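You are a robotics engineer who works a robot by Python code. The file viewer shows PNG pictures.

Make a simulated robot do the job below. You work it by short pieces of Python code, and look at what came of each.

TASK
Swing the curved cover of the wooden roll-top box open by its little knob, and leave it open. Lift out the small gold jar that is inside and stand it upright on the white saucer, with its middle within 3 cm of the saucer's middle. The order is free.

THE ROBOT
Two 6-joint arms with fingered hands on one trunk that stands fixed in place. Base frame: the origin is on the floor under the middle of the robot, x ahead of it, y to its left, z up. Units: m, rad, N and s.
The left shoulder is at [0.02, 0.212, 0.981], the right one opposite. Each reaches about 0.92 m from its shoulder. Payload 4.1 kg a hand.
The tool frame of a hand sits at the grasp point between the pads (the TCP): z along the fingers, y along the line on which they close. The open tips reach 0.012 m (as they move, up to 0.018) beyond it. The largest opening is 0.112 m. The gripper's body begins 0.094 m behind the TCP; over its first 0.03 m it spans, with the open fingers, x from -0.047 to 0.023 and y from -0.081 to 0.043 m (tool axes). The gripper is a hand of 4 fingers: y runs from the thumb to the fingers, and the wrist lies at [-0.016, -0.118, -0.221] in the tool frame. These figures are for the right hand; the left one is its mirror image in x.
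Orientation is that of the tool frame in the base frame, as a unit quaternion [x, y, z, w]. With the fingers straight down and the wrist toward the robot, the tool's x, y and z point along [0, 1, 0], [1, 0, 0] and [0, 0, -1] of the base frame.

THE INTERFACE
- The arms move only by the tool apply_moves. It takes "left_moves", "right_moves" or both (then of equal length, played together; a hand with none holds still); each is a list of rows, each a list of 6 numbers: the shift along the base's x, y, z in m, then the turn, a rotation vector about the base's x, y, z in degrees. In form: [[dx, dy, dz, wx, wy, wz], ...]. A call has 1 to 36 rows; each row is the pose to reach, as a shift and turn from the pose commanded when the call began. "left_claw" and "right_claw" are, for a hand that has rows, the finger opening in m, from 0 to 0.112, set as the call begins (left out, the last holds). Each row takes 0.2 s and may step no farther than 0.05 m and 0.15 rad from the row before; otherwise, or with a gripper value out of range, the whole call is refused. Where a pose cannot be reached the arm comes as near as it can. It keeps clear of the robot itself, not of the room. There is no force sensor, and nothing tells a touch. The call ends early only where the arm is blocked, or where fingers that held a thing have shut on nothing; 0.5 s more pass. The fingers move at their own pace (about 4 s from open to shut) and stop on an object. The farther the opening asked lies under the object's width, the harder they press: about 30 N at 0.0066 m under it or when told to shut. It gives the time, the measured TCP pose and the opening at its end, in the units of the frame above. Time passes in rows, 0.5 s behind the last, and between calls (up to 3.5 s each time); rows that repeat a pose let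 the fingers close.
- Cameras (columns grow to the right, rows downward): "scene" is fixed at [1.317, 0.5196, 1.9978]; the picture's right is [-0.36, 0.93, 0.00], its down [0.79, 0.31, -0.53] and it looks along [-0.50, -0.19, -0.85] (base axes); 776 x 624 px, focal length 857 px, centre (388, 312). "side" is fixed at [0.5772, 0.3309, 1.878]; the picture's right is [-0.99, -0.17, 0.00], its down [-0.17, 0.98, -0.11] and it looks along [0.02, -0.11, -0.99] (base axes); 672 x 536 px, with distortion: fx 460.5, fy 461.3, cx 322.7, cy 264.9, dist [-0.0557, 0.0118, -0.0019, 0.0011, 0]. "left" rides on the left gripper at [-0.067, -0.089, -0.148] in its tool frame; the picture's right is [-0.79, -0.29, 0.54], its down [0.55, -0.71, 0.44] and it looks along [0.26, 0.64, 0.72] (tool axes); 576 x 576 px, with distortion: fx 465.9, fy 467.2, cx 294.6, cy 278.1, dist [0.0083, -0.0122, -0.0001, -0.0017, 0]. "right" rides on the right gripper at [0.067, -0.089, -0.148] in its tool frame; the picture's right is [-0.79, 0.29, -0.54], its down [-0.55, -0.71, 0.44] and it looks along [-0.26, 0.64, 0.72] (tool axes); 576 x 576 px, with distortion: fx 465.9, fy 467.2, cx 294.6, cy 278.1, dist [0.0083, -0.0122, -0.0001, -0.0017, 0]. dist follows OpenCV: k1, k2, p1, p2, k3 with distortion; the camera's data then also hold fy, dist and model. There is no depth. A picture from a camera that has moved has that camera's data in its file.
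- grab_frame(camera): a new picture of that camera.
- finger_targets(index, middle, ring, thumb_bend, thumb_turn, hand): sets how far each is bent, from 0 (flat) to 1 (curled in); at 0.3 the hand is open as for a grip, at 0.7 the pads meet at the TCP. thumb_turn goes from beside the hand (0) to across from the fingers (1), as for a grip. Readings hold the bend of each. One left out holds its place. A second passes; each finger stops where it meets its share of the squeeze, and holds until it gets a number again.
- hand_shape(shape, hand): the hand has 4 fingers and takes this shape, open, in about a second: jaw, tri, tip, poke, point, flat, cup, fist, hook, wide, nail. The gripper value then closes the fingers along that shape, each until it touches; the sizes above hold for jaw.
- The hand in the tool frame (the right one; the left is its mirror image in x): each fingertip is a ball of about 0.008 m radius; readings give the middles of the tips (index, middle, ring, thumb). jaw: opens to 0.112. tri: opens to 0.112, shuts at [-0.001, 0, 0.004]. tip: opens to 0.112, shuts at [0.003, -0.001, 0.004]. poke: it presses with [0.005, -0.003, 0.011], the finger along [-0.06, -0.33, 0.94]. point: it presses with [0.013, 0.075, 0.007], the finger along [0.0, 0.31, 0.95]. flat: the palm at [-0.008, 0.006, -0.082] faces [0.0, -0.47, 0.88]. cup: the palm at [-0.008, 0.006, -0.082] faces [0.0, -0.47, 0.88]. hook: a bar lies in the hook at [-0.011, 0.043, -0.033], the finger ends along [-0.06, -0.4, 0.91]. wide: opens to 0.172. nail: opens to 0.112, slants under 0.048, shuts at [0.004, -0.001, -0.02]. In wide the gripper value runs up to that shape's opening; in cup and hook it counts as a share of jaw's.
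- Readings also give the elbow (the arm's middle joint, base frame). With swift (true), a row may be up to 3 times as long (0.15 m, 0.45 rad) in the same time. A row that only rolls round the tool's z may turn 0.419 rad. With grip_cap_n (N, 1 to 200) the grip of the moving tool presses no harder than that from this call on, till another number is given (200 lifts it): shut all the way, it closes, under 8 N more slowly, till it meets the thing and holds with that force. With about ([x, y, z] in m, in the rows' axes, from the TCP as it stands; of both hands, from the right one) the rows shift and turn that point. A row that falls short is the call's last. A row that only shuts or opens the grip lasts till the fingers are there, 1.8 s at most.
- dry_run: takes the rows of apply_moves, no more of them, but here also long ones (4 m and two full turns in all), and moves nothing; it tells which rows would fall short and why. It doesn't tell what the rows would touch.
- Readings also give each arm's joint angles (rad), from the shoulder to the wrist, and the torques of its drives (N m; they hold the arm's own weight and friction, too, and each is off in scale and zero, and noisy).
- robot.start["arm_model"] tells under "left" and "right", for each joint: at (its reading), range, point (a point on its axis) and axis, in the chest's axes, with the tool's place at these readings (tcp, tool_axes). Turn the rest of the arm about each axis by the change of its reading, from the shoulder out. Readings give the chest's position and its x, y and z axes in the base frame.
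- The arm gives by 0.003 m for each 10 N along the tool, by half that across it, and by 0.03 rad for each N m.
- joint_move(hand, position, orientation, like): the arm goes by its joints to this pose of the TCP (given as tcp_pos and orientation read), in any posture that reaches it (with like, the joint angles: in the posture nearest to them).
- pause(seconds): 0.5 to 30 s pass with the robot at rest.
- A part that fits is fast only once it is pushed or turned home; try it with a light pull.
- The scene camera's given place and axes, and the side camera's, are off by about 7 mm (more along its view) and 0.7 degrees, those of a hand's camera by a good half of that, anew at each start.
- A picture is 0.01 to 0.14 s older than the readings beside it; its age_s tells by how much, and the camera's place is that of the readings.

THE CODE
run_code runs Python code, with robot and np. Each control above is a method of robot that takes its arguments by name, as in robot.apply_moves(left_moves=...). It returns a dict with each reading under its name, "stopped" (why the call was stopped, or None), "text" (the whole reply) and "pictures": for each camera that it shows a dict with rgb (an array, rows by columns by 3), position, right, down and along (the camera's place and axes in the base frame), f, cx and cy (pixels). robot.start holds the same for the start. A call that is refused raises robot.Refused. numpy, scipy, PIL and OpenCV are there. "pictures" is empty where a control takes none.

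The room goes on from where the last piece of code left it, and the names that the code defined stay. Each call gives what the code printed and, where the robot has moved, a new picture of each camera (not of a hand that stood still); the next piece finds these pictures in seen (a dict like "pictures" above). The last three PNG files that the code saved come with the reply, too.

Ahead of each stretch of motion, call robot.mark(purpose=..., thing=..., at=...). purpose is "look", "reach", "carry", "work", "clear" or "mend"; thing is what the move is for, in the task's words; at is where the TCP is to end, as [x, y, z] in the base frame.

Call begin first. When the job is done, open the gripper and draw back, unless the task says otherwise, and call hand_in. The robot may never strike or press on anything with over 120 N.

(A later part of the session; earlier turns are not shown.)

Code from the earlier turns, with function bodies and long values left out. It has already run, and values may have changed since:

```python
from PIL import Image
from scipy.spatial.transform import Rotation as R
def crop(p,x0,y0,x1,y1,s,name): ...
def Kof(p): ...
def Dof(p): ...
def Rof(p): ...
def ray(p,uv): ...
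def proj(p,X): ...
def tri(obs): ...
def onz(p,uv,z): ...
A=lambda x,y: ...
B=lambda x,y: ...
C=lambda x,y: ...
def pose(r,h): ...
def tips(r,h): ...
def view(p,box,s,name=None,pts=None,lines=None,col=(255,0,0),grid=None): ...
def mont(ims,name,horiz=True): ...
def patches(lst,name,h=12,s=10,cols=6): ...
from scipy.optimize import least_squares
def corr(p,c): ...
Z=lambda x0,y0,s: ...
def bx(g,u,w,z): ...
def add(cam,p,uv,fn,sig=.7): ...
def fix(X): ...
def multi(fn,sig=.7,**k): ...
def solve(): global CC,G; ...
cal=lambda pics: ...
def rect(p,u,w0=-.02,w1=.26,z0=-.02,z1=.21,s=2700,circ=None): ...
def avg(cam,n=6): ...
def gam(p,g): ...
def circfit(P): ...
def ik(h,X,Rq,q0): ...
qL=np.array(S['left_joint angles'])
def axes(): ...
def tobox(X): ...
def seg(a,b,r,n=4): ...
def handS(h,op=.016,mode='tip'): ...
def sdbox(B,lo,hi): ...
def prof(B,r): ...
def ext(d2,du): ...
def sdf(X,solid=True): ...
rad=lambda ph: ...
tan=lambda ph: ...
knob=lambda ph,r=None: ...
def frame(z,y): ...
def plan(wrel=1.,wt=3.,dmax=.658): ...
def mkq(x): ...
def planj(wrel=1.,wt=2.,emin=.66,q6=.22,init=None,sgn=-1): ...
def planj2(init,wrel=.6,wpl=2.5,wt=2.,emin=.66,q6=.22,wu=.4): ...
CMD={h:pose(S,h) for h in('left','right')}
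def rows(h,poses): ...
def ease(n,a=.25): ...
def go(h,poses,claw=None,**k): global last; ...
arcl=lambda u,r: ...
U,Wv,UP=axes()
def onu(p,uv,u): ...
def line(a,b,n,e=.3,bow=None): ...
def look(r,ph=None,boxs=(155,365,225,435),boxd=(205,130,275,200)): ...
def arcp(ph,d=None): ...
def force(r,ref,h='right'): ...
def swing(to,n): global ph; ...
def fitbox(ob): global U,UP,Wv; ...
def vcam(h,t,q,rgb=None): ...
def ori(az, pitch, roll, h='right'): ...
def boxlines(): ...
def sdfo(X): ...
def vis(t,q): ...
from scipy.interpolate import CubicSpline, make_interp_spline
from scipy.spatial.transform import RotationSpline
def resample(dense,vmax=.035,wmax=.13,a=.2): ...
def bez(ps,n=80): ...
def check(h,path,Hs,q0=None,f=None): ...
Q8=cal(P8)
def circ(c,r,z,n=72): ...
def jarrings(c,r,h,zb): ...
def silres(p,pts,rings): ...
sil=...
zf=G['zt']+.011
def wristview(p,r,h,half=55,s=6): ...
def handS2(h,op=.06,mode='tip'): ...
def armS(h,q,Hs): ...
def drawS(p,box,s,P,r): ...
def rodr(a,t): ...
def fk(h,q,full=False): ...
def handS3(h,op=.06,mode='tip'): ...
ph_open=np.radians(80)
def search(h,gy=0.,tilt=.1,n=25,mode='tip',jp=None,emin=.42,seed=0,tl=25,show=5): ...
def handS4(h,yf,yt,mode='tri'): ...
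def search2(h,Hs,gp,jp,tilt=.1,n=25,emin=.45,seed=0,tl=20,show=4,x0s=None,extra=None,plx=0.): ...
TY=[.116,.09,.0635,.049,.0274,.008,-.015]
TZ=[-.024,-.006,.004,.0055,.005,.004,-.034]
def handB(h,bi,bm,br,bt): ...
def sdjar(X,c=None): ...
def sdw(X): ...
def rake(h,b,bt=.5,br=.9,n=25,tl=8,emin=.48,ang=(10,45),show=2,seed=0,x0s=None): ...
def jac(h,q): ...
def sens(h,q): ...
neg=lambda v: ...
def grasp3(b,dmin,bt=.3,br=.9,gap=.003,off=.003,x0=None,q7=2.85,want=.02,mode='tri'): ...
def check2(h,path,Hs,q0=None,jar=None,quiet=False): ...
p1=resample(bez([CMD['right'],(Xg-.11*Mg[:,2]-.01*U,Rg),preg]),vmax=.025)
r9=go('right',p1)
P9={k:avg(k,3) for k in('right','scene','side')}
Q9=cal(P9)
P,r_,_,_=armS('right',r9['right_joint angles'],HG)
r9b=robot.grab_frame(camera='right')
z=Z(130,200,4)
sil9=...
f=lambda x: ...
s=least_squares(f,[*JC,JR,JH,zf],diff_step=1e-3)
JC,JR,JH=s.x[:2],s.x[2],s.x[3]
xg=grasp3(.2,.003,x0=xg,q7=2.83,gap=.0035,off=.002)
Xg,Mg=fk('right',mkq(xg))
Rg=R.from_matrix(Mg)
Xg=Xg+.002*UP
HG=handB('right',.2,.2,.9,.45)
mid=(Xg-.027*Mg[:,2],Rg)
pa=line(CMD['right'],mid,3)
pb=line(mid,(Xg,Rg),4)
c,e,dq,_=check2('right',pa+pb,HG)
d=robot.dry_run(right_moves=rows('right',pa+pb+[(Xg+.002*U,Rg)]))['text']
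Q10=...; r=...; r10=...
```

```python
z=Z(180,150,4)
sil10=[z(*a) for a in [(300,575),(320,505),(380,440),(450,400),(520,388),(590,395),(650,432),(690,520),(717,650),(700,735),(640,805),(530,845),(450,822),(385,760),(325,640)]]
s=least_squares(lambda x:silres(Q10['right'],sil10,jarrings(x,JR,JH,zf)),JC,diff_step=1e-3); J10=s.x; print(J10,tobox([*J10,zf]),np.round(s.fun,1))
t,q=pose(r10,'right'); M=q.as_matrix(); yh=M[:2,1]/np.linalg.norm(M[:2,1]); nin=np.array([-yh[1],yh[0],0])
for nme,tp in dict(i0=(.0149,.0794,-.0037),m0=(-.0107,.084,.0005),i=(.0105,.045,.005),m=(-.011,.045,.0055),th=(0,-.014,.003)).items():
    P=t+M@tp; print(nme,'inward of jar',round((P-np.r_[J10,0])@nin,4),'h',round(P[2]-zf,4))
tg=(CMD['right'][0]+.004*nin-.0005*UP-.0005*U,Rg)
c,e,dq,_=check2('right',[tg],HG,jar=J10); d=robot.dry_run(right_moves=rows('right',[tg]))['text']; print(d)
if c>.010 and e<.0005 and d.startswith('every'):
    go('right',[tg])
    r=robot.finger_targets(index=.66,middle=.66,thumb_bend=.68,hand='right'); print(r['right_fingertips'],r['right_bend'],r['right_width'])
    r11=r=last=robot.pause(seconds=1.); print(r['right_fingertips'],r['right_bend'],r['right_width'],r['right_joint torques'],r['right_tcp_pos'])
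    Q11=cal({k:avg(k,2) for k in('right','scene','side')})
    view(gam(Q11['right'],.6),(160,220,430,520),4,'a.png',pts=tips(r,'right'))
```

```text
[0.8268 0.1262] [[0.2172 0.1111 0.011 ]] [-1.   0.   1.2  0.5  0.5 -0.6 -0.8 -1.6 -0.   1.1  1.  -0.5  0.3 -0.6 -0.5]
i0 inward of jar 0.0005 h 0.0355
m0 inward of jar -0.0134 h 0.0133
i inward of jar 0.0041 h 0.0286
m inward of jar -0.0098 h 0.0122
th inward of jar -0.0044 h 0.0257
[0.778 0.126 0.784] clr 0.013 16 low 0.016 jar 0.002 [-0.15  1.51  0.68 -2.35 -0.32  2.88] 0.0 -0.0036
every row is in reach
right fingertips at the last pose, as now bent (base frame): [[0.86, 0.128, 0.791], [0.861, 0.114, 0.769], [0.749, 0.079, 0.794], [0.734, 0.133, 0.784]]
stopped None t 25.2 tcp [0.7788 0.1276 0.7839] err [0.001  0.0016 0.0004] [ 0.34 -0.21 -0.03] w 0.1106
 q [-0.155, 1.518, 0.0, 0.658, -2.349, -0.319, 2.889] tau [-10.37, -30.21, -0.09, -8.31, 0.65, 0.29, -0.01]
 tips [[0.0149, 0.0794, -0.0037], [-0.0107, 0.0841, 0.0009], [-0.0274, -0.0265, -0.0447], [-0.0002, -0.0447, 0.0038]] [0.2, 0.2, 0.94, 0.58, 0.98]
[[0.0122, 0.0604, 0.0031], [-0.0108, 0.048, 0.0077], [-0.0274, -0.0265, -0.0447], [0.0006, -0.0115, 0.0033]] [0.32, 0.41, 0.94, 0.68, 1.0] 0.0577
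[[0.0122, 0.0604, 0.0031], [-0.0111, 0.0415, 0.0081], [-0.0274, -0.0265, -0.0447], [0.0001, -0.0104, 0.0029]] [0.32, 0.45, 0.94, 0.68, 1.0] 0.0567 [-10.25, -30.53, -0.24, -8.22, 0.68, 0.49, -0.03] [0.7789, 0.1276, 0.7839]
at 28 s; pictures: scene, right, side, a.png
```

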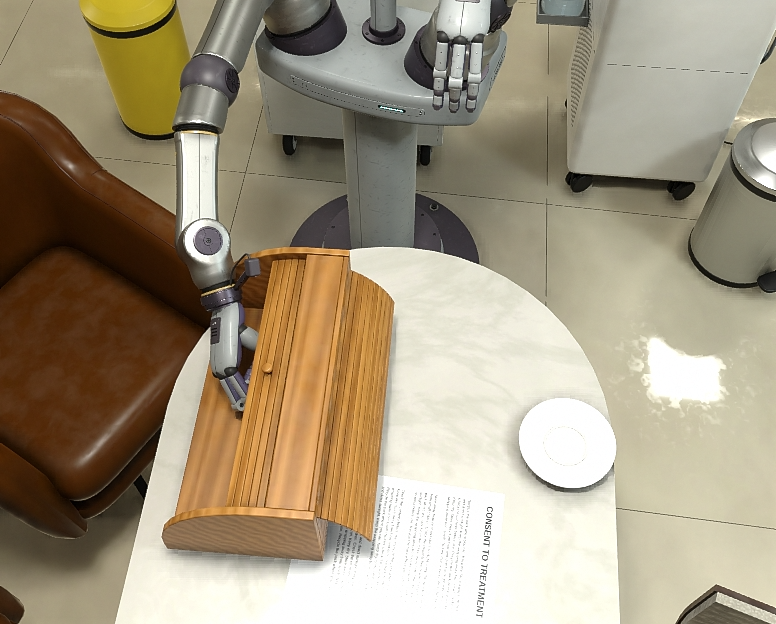

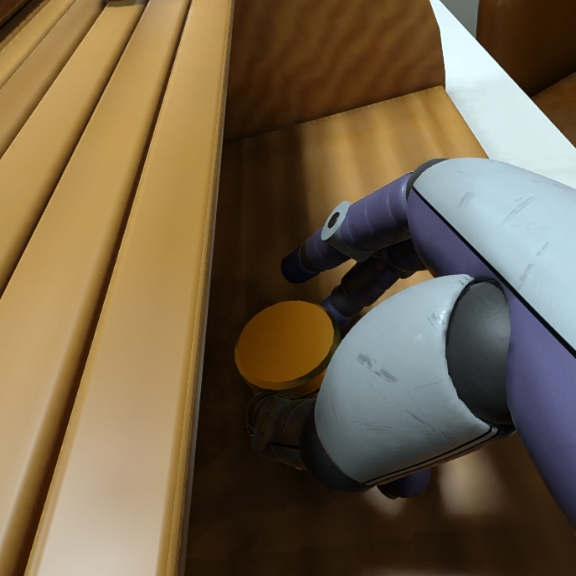

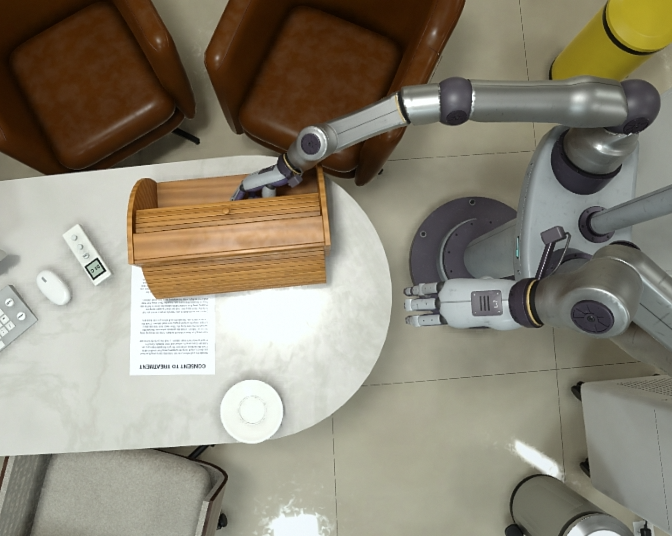

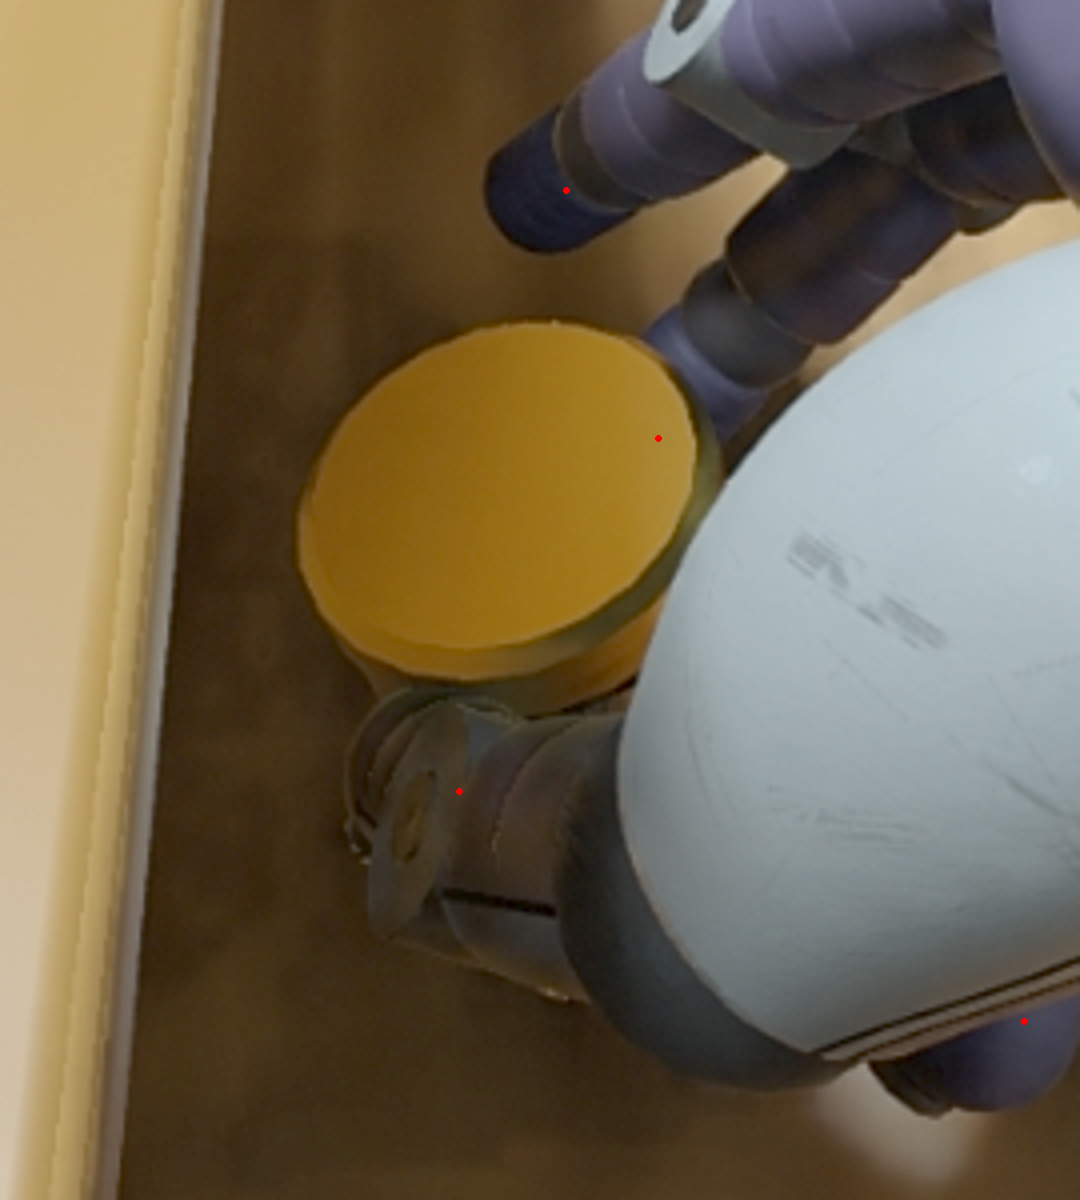

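```python
def jar3(c,rv):
    Rr=R.from_rotvec([rv[0],rv[1],0]); return [np.array(c)+Rr.apply(g) for g in jarrings((0,0),JR,JH,0)]
def ring3(c,rv,r,h): return np.array(c)+R.from_rotvec([rv[0],rv[1],0]).apply(circ((0,0),r,h))
def fitrim(p,pts,x0,tilt=True):
    f=lambda x:silres(p,pts,[ring3(x[:3],x[3:] if tilt else (0,0),JR,JH-.0025)])
    s=least_squares(lambda d:f(np.array(x0)+d-1),np.ones(len(x0)),diff_step=1e-4,x_scale=[.001]*3+[.03]*(len(x0)-3)); x=np.array(x0)+s.x-1
    print(x[:3],'above floor',round(x[2]-zf,4),'tilt',np.degrees(x[3:]),np.round(s.fun,1)); return x
z=Z(180,150,4)
rim10=[z(*a) for a in [(300,575),(320,505),(380,440),(450,400),(520,388),(590,395),(650,432),(680,490),(664,565),(600,638),(535,675),(440,690),(370,672),(320,630)]]
fitrim(Q10['right'],rim10,[*J10,zf,0,0]); fitrim(Q10['right'],rim10,[*J10,zf],False)
z=Z(160,220,4)
rim11=[z(*a) for a in [(297,535),(315,465),(380,380),(460,333),(540,320),(620,332),(685,378),(721,460),(695,550),(630,622),(560,665),(470,682),(390,668),(330,620)]]
t,q=pose(r11,'right'); c0=t+q.apply([0,.017,.004])
x=fitrim(Q11['right'],rim11,[*c0[:2],zf,0,0]); x2=fitrim(Q11['right'],rim11,[*c0[:2],zf],False)
T=tips(r11,'right'); print((T-x2)@np.array([[*yh,0],nin,UP]).T)
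mont([view(gam(Q11['right'],.5),(220,280,360,430),5,lines=jar3(x[:3],x[3:])),view(gam(Q11['right'],.5),(220,280,360,430),5,lines=jar3(x2,(0,0)))],'a.png')
```

```text
[0.8248 0.1247 0.7609] above floor 0.0032 tilt [-0.4254 -1.0386] [-0.4  0.   0.4 -0.4  0.1 -0.1  0.2 -0.3  0.2  0.3 -0.3 -0.2  0.2  0.2]
[0.8235 0.1246 0.7617] above floor 0.004 tilt [] [ 0.   0.3  0.3 -0.6 -0.2 -0.4  0.2  0.1  0.5  0.2 -0.6 -0.6 -0.   0.4]
[0.7936 0.1287 0.7618] above floor 0.0041 tilt [0.4685 0.7911] [-0.3  0.3 -0.1 -0.4  0.2  0.1  0.4 -0.7  0.1  0.6 -0.2 -0.2 -0.3  0.5]
[0.7944 0.1286 0.7614] above floor 0.0037 tilt [] [-0.6  0.  -0.1 -0.3  0.5  0.4  0.4 -1.  -0.1  0.6 -0.1  0.1 -0.1  0.5]
[[ 0.0454  0.0082  0.0258]
 [ 0.0252 -0.0036  0.0063]
 [-0.0412 -0.0538  0.0334]
 [-0.0258 -0.      0.0213]]
at 28 s; pictures: a.png
```

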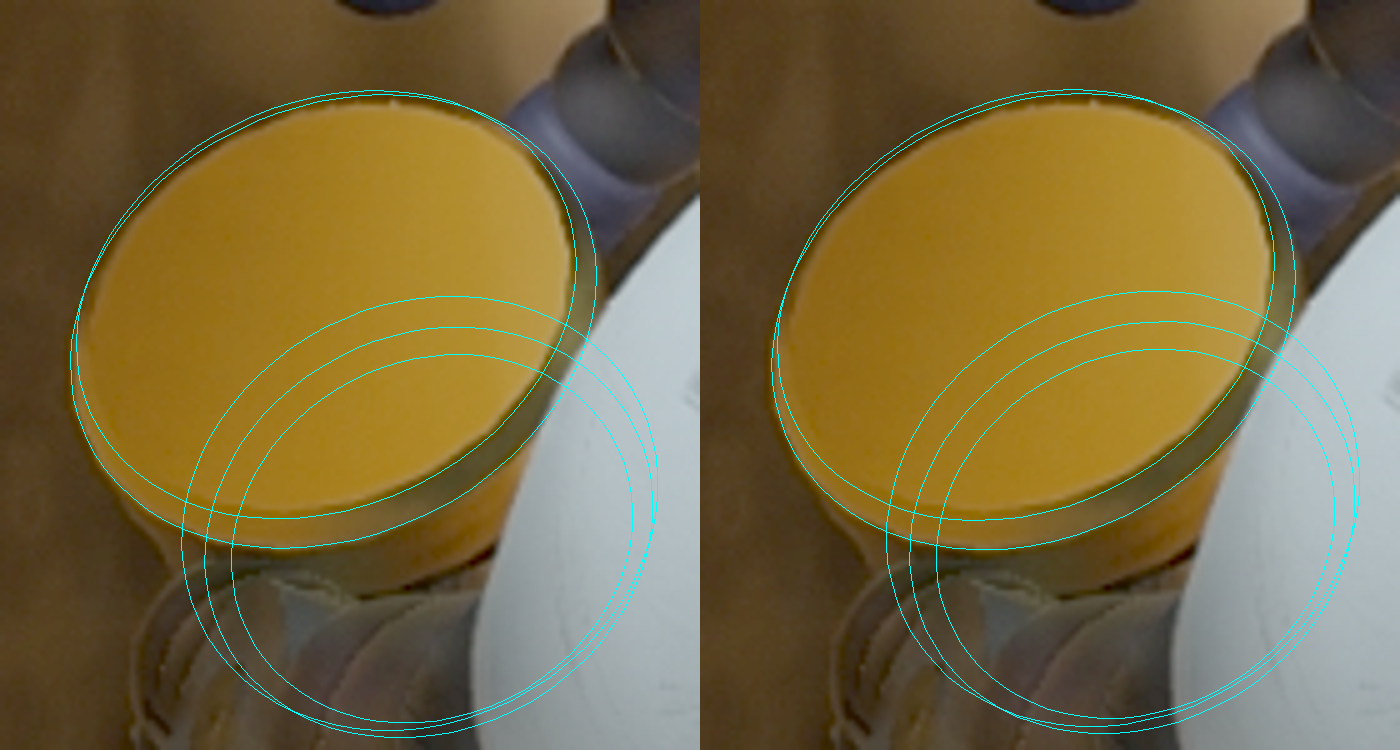

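```python
r12=r=last=robot.finger_targets(index=.62,hand='right'); print(r['right_fingertips'],r['right_bend'],r['right_width'],r['right_joint torques'],r['right_tcp_pos'],r['time_s'])
Q12=cal({k:avg(k,3) for k in('right',)})
view(gam(Q12['right'],.6),(160,220,430,520),4,'a.png',pts=tips(r,'right'),lines=[ring3(x2,(0,0),JR,JH-.0025)])
# table outline and free area
for uv in[(345,249),(390,246),(440,252),(490,267),(530,292),(570,330),(600,385)]: print(onz(Q11['scene'],uv,G['zt']))
print('cover back edge',tri([(Q11['scene'],(394,300)),(Q11['side'],(326,282))]))
print(bx(G,0,0,0),bx(G,0,G['D'],0))
```

```text
[[0.009, 0.0337, 0.0085], [-0.0109, 0.0362, 0.0072], [-0.0274, -0.0265, -0.0447], [0.0013, -0.0167, 0.0041]] [0.49, 0.49, 0.94, 0.66, 1.0] 0.0363 [-10.28, -30.54, -0.11, -8.43, 0.8, 0.32, -0.05] [0.7788, 0.1274, 0.7836] 28.9
[0.4684 0.1124 0.7467]
[0.4342 0.1861 0.7467]
[0.4158 0.275  0.7467]
[0.4166 0.3688 0.7467]
[0.4439 0.4494 0.7467]
[0.4955 0.5333 0.7467]
[0.5808 0.6042 0.7467]
cover back edge (array([0.583 , 0.2479, 0.8145]), [[-0.2, -0.0], [0.0, 0.2]])
[0.588  0.1762 0.7467] [ 0.6479 -0.0436  0.7467]
at 29 s; pictures: scene, right, side, a.png
```

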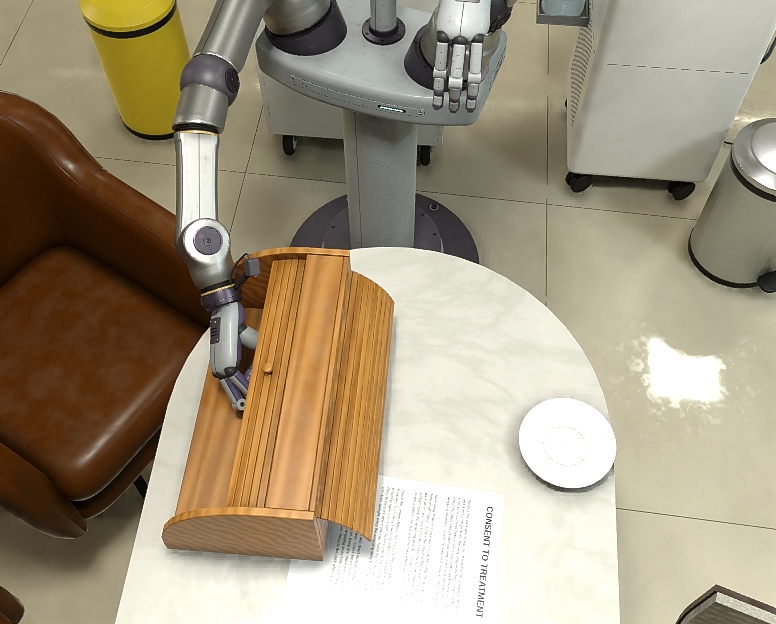

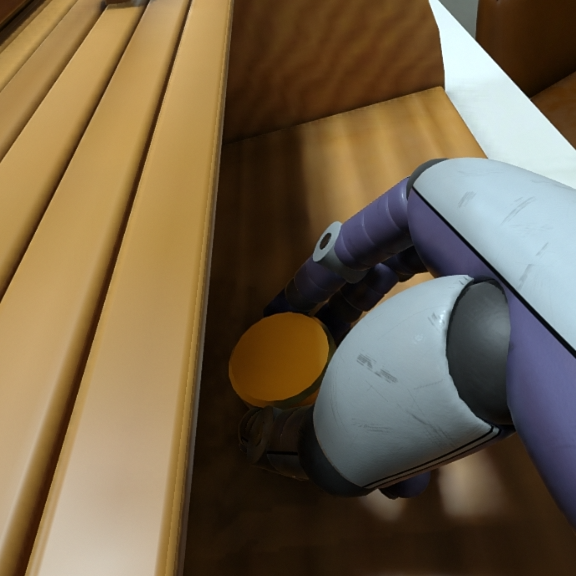

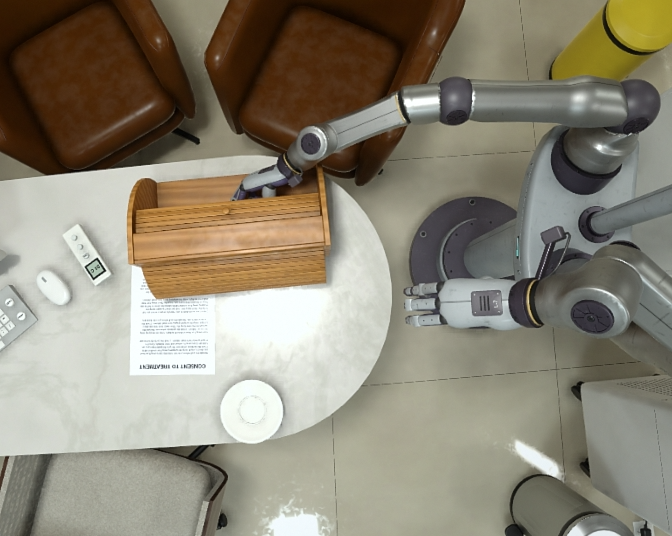

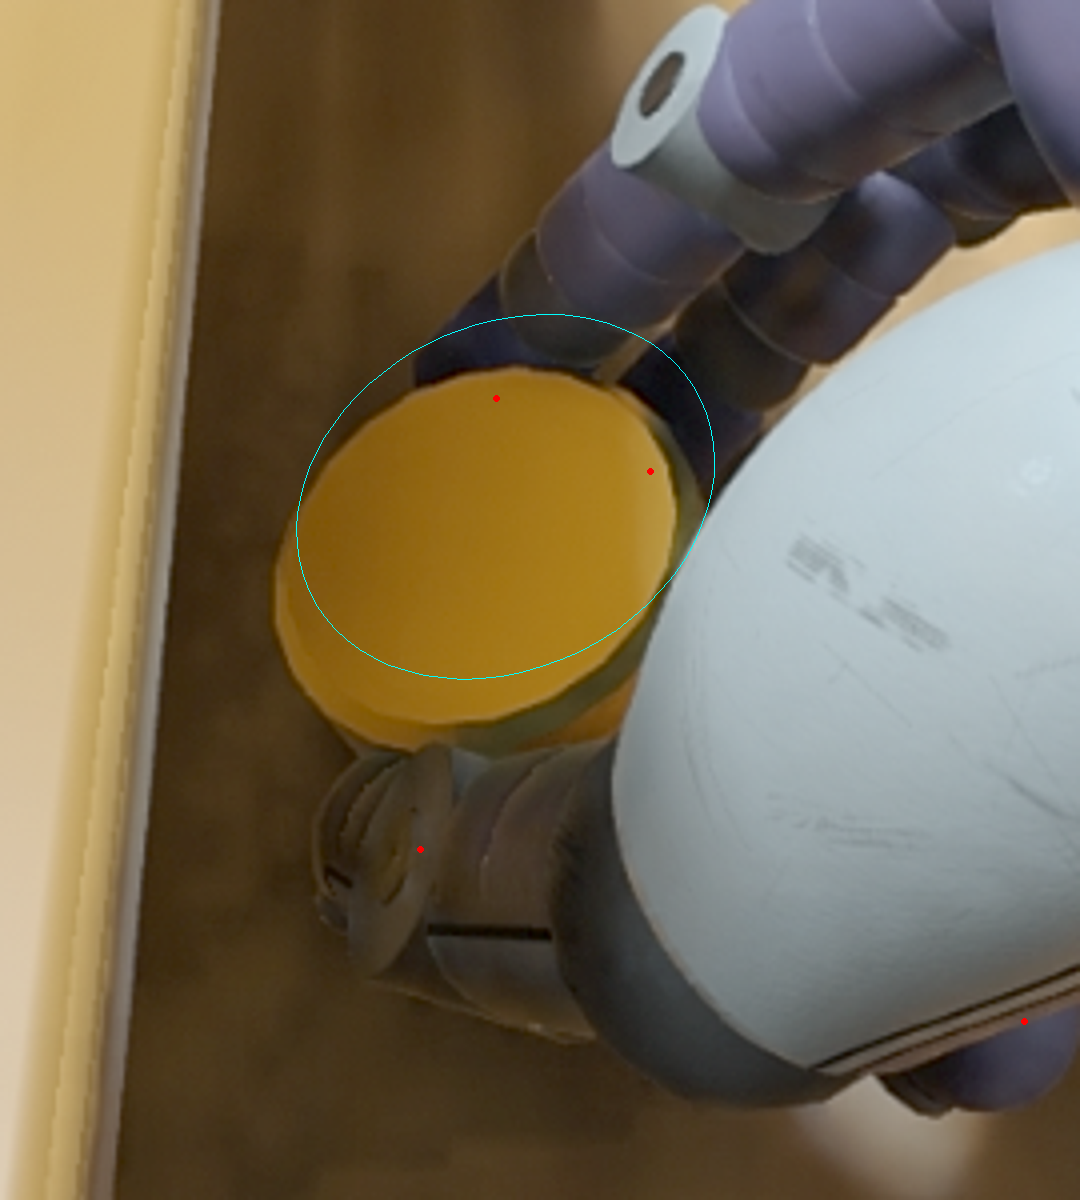

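```python
z=Z(160,220,4)
rim12=[z(*a) for a in [(272,600),(295,520),(350,440),(430,385),(510,365),(600,380),(665,425),(703,510),(680,590),(620,685),(550,738),(400,750),(330,720),(290,665)]]
x=fitrim(Q12['right'],rim12,[*x2,0,0]); x3=fitrim(Q12['right'],rim12,x2,False)
t,q=pose(r12,'right'); T=tips(r12,'right'); jc=(T[3]+(T[0]+T[1])/2)/2; print('tips h',T[:,2]-zf,'centre',jc)
JT=q.inv().apply(np.r_[(jc[:2]+x3[:2])/2,zf]-t); upT=q.inv().apply(UP); print('jar bottom in tool',JT)
HC=np.vstack([handB('right',.49,.49,.9,.66),[*(JT+upT*.018),.027]])
def spl(ps,n=120):
    T=np.array([p[0] for p in ps]); c=np.r_[0,np.cumsum(np.linalg.norm(np.diff(T,axis=0),axis=1))]; s=np.linspace(0,c[-1],n)
    return list(zip(CubicSpline(c,T,bc_type='natural')(s),RotationSpline(c,R.concatenate([p[1] for p in ps]))(s)))
t0,q0=CMD['right']; yawq=lambda a,q=None:R.from_rotvec([0,0,np.radians(a)])*(q0 if q is None else q)
jp=lambda P,a:(np.array(P)-yawq(a).apply(JT),yawq(a))
SP=np.array([.49,.275,G['zt']])
outp=(t0-.06*Mg[:,2]+.008*UP-.004*U,q0)
pA=resample(bez([(t0,q0),(t0+.018*UP+.008*Wv-.004*U,q0),outp]),vmax=.018)
print(check2('right',pA,HC))
PLft,rLft,_,_=armS('left',qL,handB('left',.3,.3,.3,.3))
for ya in(0,15):
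    over=jp(SP+[0,0,.025],ya)
    pB=resample(spl([outp,jp(bx(G,.13,.21,.125),ya*.2),jp(bx(G,.02,.215,.16),ya*.5),jp(bx(G,-.075,.13,.15),ya*.8),jp(SP+[.003,-.075,.085],ya),over]),vmax=.042)
    qq=check2('right',pA,HC,quiet=True)[3]; o=check2('right',pB,HC,q0=qq); print(o)
    P,r_,_,_=armS('right',o[3],HC); print('to left arm',(np.linalg.norm(P[:,None]-PLft[None],axis=2)-r_[:,None]-rLft[None]).min())
    print(robot.dry_run(right_moves=rows('right',pA+pB))['text'])
```

```text
[0.7882 0.1279 0.7617] above floor 0.004 tilt [-1.7838 -2.1077] [-0.8  0.5  0.1 -0.3 -0.1  0.5  0.1 -1.2  1.4  0.2 -1.1  0.6 -0.2  0.3]
[0.7868 0.1287 0.7621] above floor 0.0043 tilt [] [-0.   1.3  0.4 -0.7 -1.  -0.3 -0.1 -0.5  2.2  0.3 -1.6 -0.3 -0.7  0.6]
tips h [0.0247 0.0106 0.0369 0.0252] centre [0.788  0.1313 0.7792]
jar bottom in tool [-0.0167  0.01    0.0192]
[0.777 0.121 0.792] clr 0.018 15 low 0.01 jar -0.012 [-0.16  1.47  0.75 -2.28 -0.3   2.81] 0.0 -0.0041
[0.776 0.111 0.804] clr 0.028 14 low 0.022 jar -0.005 [-0.15  1.41  0.84 -2.19 -0.28  2.72] 0.0 -0.0047
[0.775 0.1   0.815] clr 0.034 19 low 0.033 jar 0.003 [-0.15  1.36  0.9  -2.13 -0.27  2.65] 0.0 -0.0054
[0.774 0.088 0.825] clr 0.034 19 low 0.044 jar 0.015 [-0.14  1.32  0.95 -2.1  -0.27  2.61] 0.0 -0.0061
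[0.773 0.08  0.832] clr 0.037 19 low 0.05 jar 0.023 [-0.13  1.3   0.98 -2.08 -0.27  2.59] 0.0 -0.0066
(0.018440015977159482, 2.9755764631929483e-09, 0.09368339888695187, array([-0.1341,  1.2984,  0.    ,  0.9797, -2.0839, -0.2719,  2.5934]))
[0.774 0.073 0.838] clr 0.041 19 low 0.057 jar 0.031 [-0.12  1.28  0.98 -2.11 -0.28  2.62] 0.0 -0.0071
[0.774 0.057 0.852] clr 0.042 50 low 0.07 jar 0.049 [-0.1   1.25  0.99 -2.17 -0.31  2.66] 0.0 -0.0081
[0.773 0.034 0.873] clr 0.045 50 low 0.091 jar 0.078 [-0.08  1.19  1.03 -2.21 -0.34  2.69] 0.0 -0.0098
[0.761 0.006 0.897] clr 0.06 50 low 0.115 jar 0.117 [-0.06  1.08  1.16 -2.14 -0.34  2.6 ] 0.0 -0.0116
[ 0.732 -0.015  0.915] clr 0.072 23 low 0.134 jar 0.153 [-0.06  0.95  1.39 -1.88 -0.3   2.33] 0.0 -0.0125
[ 0.695 -0.026  0.927] clr 0.048 50 low 0.145 jar 0.184 [-0.09  0.82  1.61 -1.53 -0.26  1.99] 0.0 -0.0139
[ 0.656 -0.028  0.933] clr 0.031 50 low 0.151 jar 0.212 [-0.14  0.72  1.79 -1.18 -0.25  1.67] 0.0 -0.015
[ 0.617 -0.021  0.934] clr 0.022 50 low 0.152 jar 0.234 [-0.2   0.65  1.92 -0.85 -0.25  1.38] 0.0 -0.015
[ 0.58  -0.004  0.931] clr 0.027 50 low 0.149 jar 0.252 [-0.28  0.61  2.02 -0.54 -0.27  1.13] 0.0 -0.0143
[0.549 0.02  0.925] clr 0.036 30 low 0.143 jar 0.263 [-0.37  0.6   2.08 -0.27 -0.3   0.93] 0.0 -0.0137
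[0.525 0.051 0.917] clr 0.048 29 low 0.135 jar 0.271 [-0.45  0.62  2.11 -0.06 -0.34  0.78] 0.0 -0.0136
[0.508 0.085 0.907] clr 0.051 26 low 0.125 jar 0.276 [-0.54  0.66  2.1   0.11 -0.38  0.69] 0.0 -0.0142
[0.496 0.122 0.894] clr 0.052 26 low 0.113 jar 0.278 [-0.62  0.73  2.07  0.23 -0.42  0.64] 0.0 -0.0151
[0.489 0.158 0.879] clr 0.049 26 low 0.097 jar 0.277 [-0.68  0.81  2.01  0.32 -0.45  0.6 ] 0.0 -0.0163
[0.485 0.193 0.86 ] clr 0.044 26 low 0.079 jar 0.277 [-0.74  0.9   1.94  0.39 -0.47  0.58] 0.0 -0.0175
[0.483 0.225 0.838] clr 0.037 26 low 0.056 jar 0.279 [-0.78  0.99  1.86  0.44 -0.48  0.57] 0.0 -0.0187
[0.482 0.25  0.818] clr 0.032 26 low 0.036 jar 0.283 [-0.8   1.07  1.79  0.47 -0.49  0.56] 0.0 -0.0195
[0.482 0.265 0.804] clr 0.029 26 low 0.023 jar 0.286 [-0.82  1.12  1.74  0.5  -0.49  0.55] 0.0 -0.0198
[0.481 0.273 0.798] clr 0.028 26 low 0.016 jar 0.289 [-0.82  1.14  1.71  0.51 -0.49  0.55] 0.0 -0.0199
(0.021775983988873034, 5.0790216172124786e-09, 0.34916851774652047, array([-0.8227,  1.1431,  0.    ,  1.7092,  0.5074, -0.4932,  0.5474]))
to left arm 0.11202599614607363
every row is in reach
right fingertips at the last pose, as now bent (base frame): [[0.517, 0.283, 0.796], [0.517, 0.269, 0.782], [0.453, 0.226, 0.808], [0.466, 0.279, 0.796]]
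[0.774 0.073 0.838] clr 0.041 19 low 0.057 jar 0.031 [-0.12  1.28  0.97 -2.13 -0.29  2.63] 0.0 -0.0072
[0.774 0.057 0.852] clr 0.042 50 low 0.07 jar 0.048 [-0.1   1.26  0.96 -2.21 -0.34  2.7 ] 0.0 -0.0087
[0.773 0.034 0.872] clr 0.045 50 low 0.091 jar 0.078 [-0.07  1.21  0.96 -2.28 -0.4   2.74] 0.0 -0.011
[0.761 0.006 0.897] clr 0.06 50 low 0.115 jar 0.116 [-0.04  1.12  1.06 -2.26 -0.43  2.69] 0.0 -0.014
[ 0.733 -0.015  0.915] clr 0.072 50 low 0.134 jar 0.153 [-0.02  0.99  1.27 -2.11 -0.42  2.5 ] 0.0 -0.0162
[ 0.696 -0.027  0.927] clr 0.048 50 low 0.145 jar 0.184 [-0.03  0.87  1.49 -1.92 -0.39  2.28] 0.0 -0.0175
[ 0.657 -0.03   0.933] clr 0.031 50 low 0.151 jar 0.211 [-0.05  0.76  1.69 -1.72 -0.38  2.05] 0.0 -0.0181
[ 0.618 -0.022  0.934] clr 0.022 50 low 0.152 jar 0.234 [-0.09  0.69  1.85 -1.5  -0.36  1.83] 0.0 -0.0182
[ 0.581 -0.006  0.931] clr 0.027 50 low 0.149 jar 0.249 [-0.15  0.64  1.99 -1.27 -0.36  1.62] 0.0 -0.0181
[0.55  0.018 0.925] clr 0.035 30 low 0.143 jar 0.26 [-0.23  0.62  2.07 -1.03 -0.36  1.42] 0.0 -0.0179
[0.526 0.049 0.917] clr 0.043 33 low 0.135 jar 0.269 [-0.32  0.63  2.12 -0.81 -0.37  1.26] 0.0 -0.0179
[0.508 0.083 0.907] clr 0.044 26 low 0.125 jar 0.27 [-0.41  0.67  2.12 -0.62 -0.38  1.14] 0.0 -0.0181
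[0.497 0.12  0.894] clr 0.045 26 low 0.113 jar 0.269 [-0.49  0.73  2.1  -0.47 -0.4   1.05] 0.0 -0.0186
[0.49  0.156 0.879] clr 0.042 26 low 0.097 jar 0.269 [-0.56  0.8   2.05 -0.35 -0.41  0.98] 0.0 -0.0193
[0.486 0.191 0.86 ] clr 0.036 26 low 0.079 jar 0.27 [-0.62  0.89  1.98 -0.26 -0.42  0.94] 0.0 -0.02
[0.484 0.223 0.838] clr 0.03 26 low 0.056 jar 0.272 [-0.67  0.98  1.91 -0.18 -0.43  0.9 ] 0.0 -0.0208
[0.483 0.247 0.818] clr 0.026 26 low 0.036 jar 0.271 [-0.7   1.06  1.84 -0.14 -0.44  0.88] 0.0 -0.0212
[0.482 0.263 0.804] clr 0.023 33 low 0.023 jar 0.272 [-0.71  1.11  1.79 -0.11 -0.44  0.87] 0.0 -0.0214
[0.482 0.27  0.798] clr 0.021 33 low 0.016 jar 0.273 [-0.72  1.13  1.77 -0.1  -0.44  0.87] 0.0 -0.0214
(0.021302053949019916, 5.898535945456266e-09, 0.23567189559444346, array([-0.7228,  1.1309,  0.    ,  1.7654, -0.0966, -0.4414,  0.8678]))
to left arm 0.15110097958311725
every row is in reach
right fingertips at the last pose, as now bent (base frame): [[0.515, 0.29, 0.796], [0.518, 0.276, 0.782], [0.468, 0.218, 0.808], [0.466, 0.273, 0.796]]
at 29 s; pictures: scene, side
```

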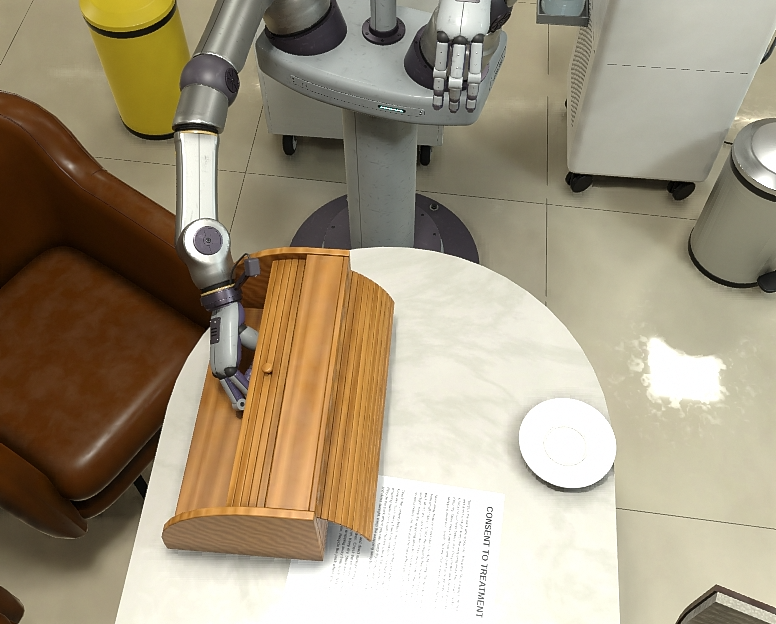

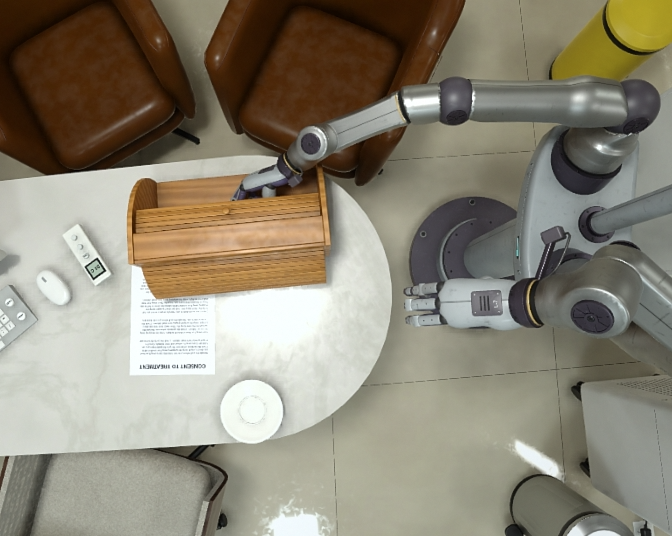

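```python
SP=np.array([.478,.298,G['zt']]); ya=8
robot.mark(purpose='carry',thing='small gold jar',at=[float(v) for v in jp(SP,ya)[0]])
r13=go('right',pA)
Q13=cal({k:avg(k,3) for k in('right','scene','side')})
t,q=pose(r13,'right'); jb=t+q.apply(JT)
view(gam(Q13['right'],.7),(160,220,430,520),4,'a.png',pts=tips(r13,'right'),lines=jar3(jb,(0,0)))
c4=np.array([bx(G,0,0,G['H']),bx(G,G['L'],0,G['H']),bx(G,G['L'],0,0),bx(G,G['L'],G['D'],0),knob(ph_open)])
mont([view(Q13['scene'],(140,220,400,580),3,pts=c4,lines=jar3(jb,(0,0))),view(Q13['side'],(200,130,340,270),5,pts=c4,lines=jar3(jb,(0,0)))],'b.png')
```

```text
stopped None t 30.4 tcp [0.7743 0.0815 0.8313] err [ 0.0011  0.0012 -0.0003] [ 0.34 -0.21 -0.03] w 0.0349
 q [-0.138, 1.304, 0.0, 0.979, -2.049, -0.269, 2.564] tau [-9.85, -29.97, -0.15, -8.24, 0.26, -0.27, 0.03]
 tips [[0.0092, 0.0301, 0.0072], [-0.0111, 0.034, 0.0057], [-0.0274, -0.0265, -0.0447], [-0.0011, -0.0195, 0.0062]] [0.52, 0.51, 0.94, 0.68, 1.0]
at 30 s; pictures: scene, right, side, a.png, b.png
```

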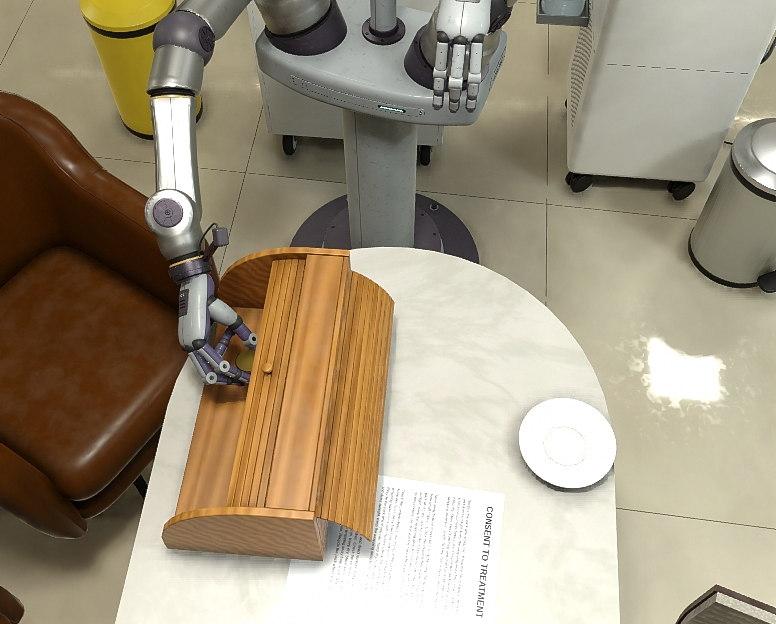

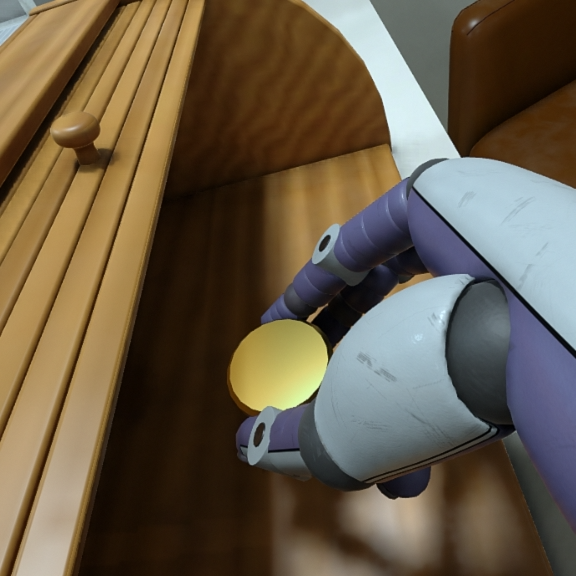

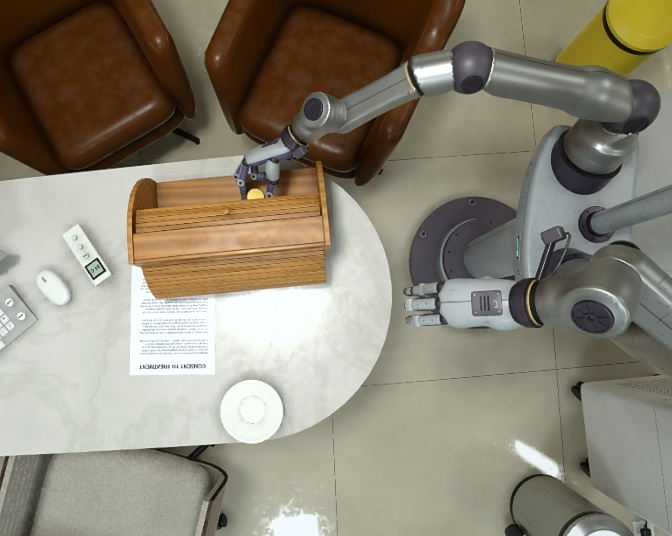

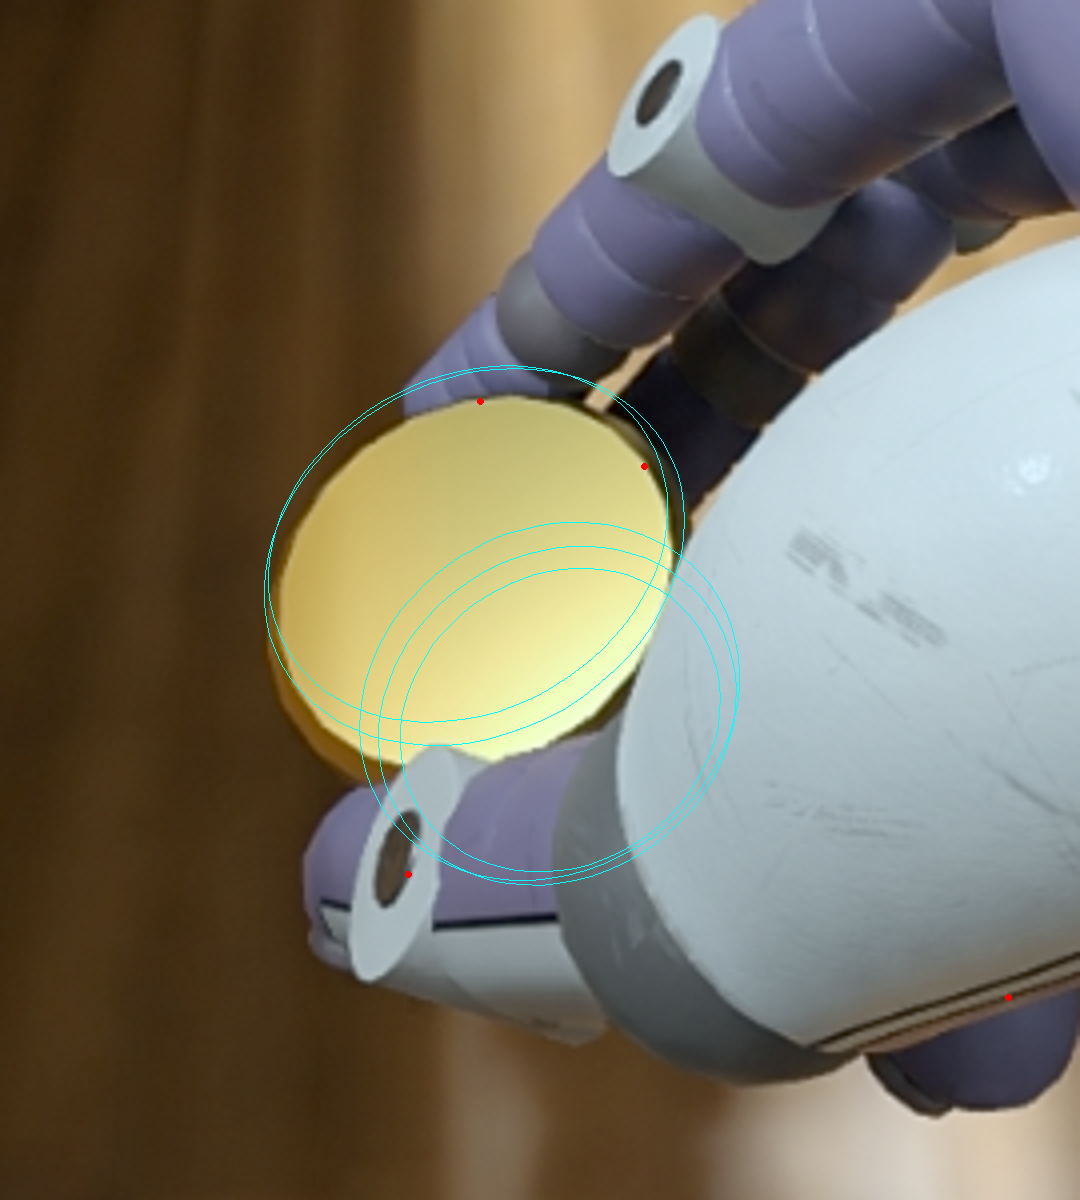

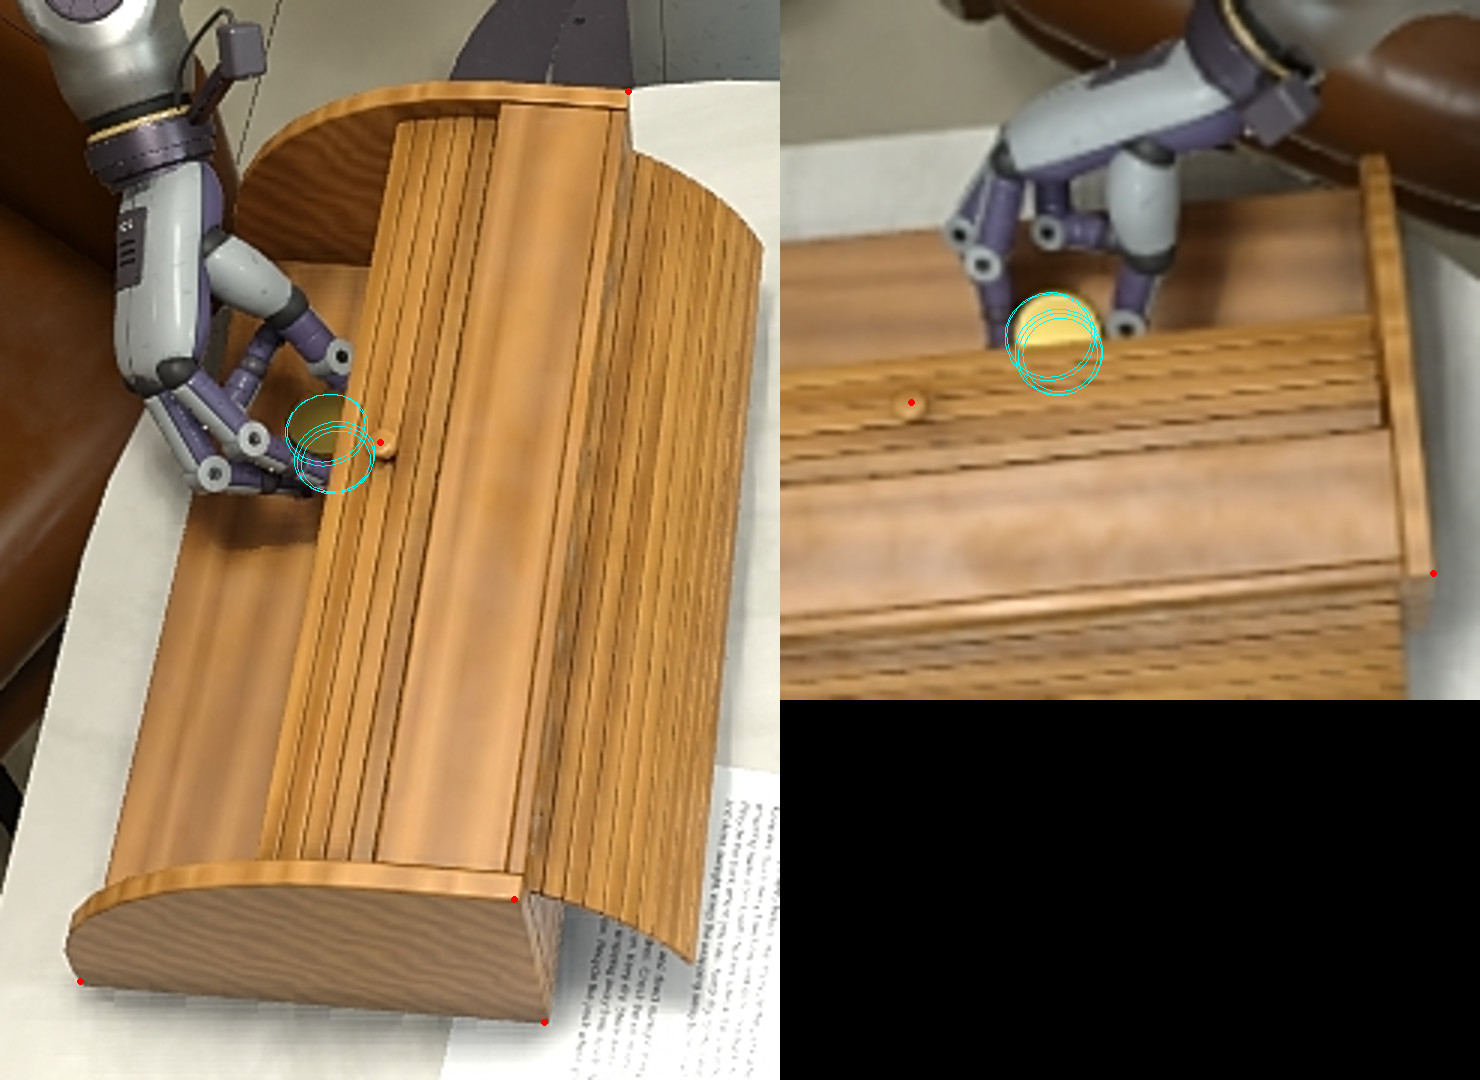

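```python
r14=r=last=robot.pause(seconds=.6); print(r['right_fingertips'],r['right_bend'],r['right_width'],r['time_s'])
Q14=cal({k:avg(k,3) for k in('right',)})
a,b=view(gam(Q13['right'],.6),(210,270,370,490),4),view(gam(Q14['right'],.6),(210,270,370,490),4)
dI=Image.fromarray(np.clip(128+3*(np.array(a).astype(int)-np.array(b)),0,255).astype(np.uint8)); mont([a,b,dI],'a.png')
```

```text
[[0.0092, 0.0301, 0.0072], [-0.0111, 0.034, 0.0057], [-0.0274, -0.0265, -0.0447], [-0.0011, -0.0195, 0.0062]] [0.52, 0.51, 0.94, 0.68, 1.0] 0.0349 31.0
at 31 s; pictures: scene, side, a.png
```

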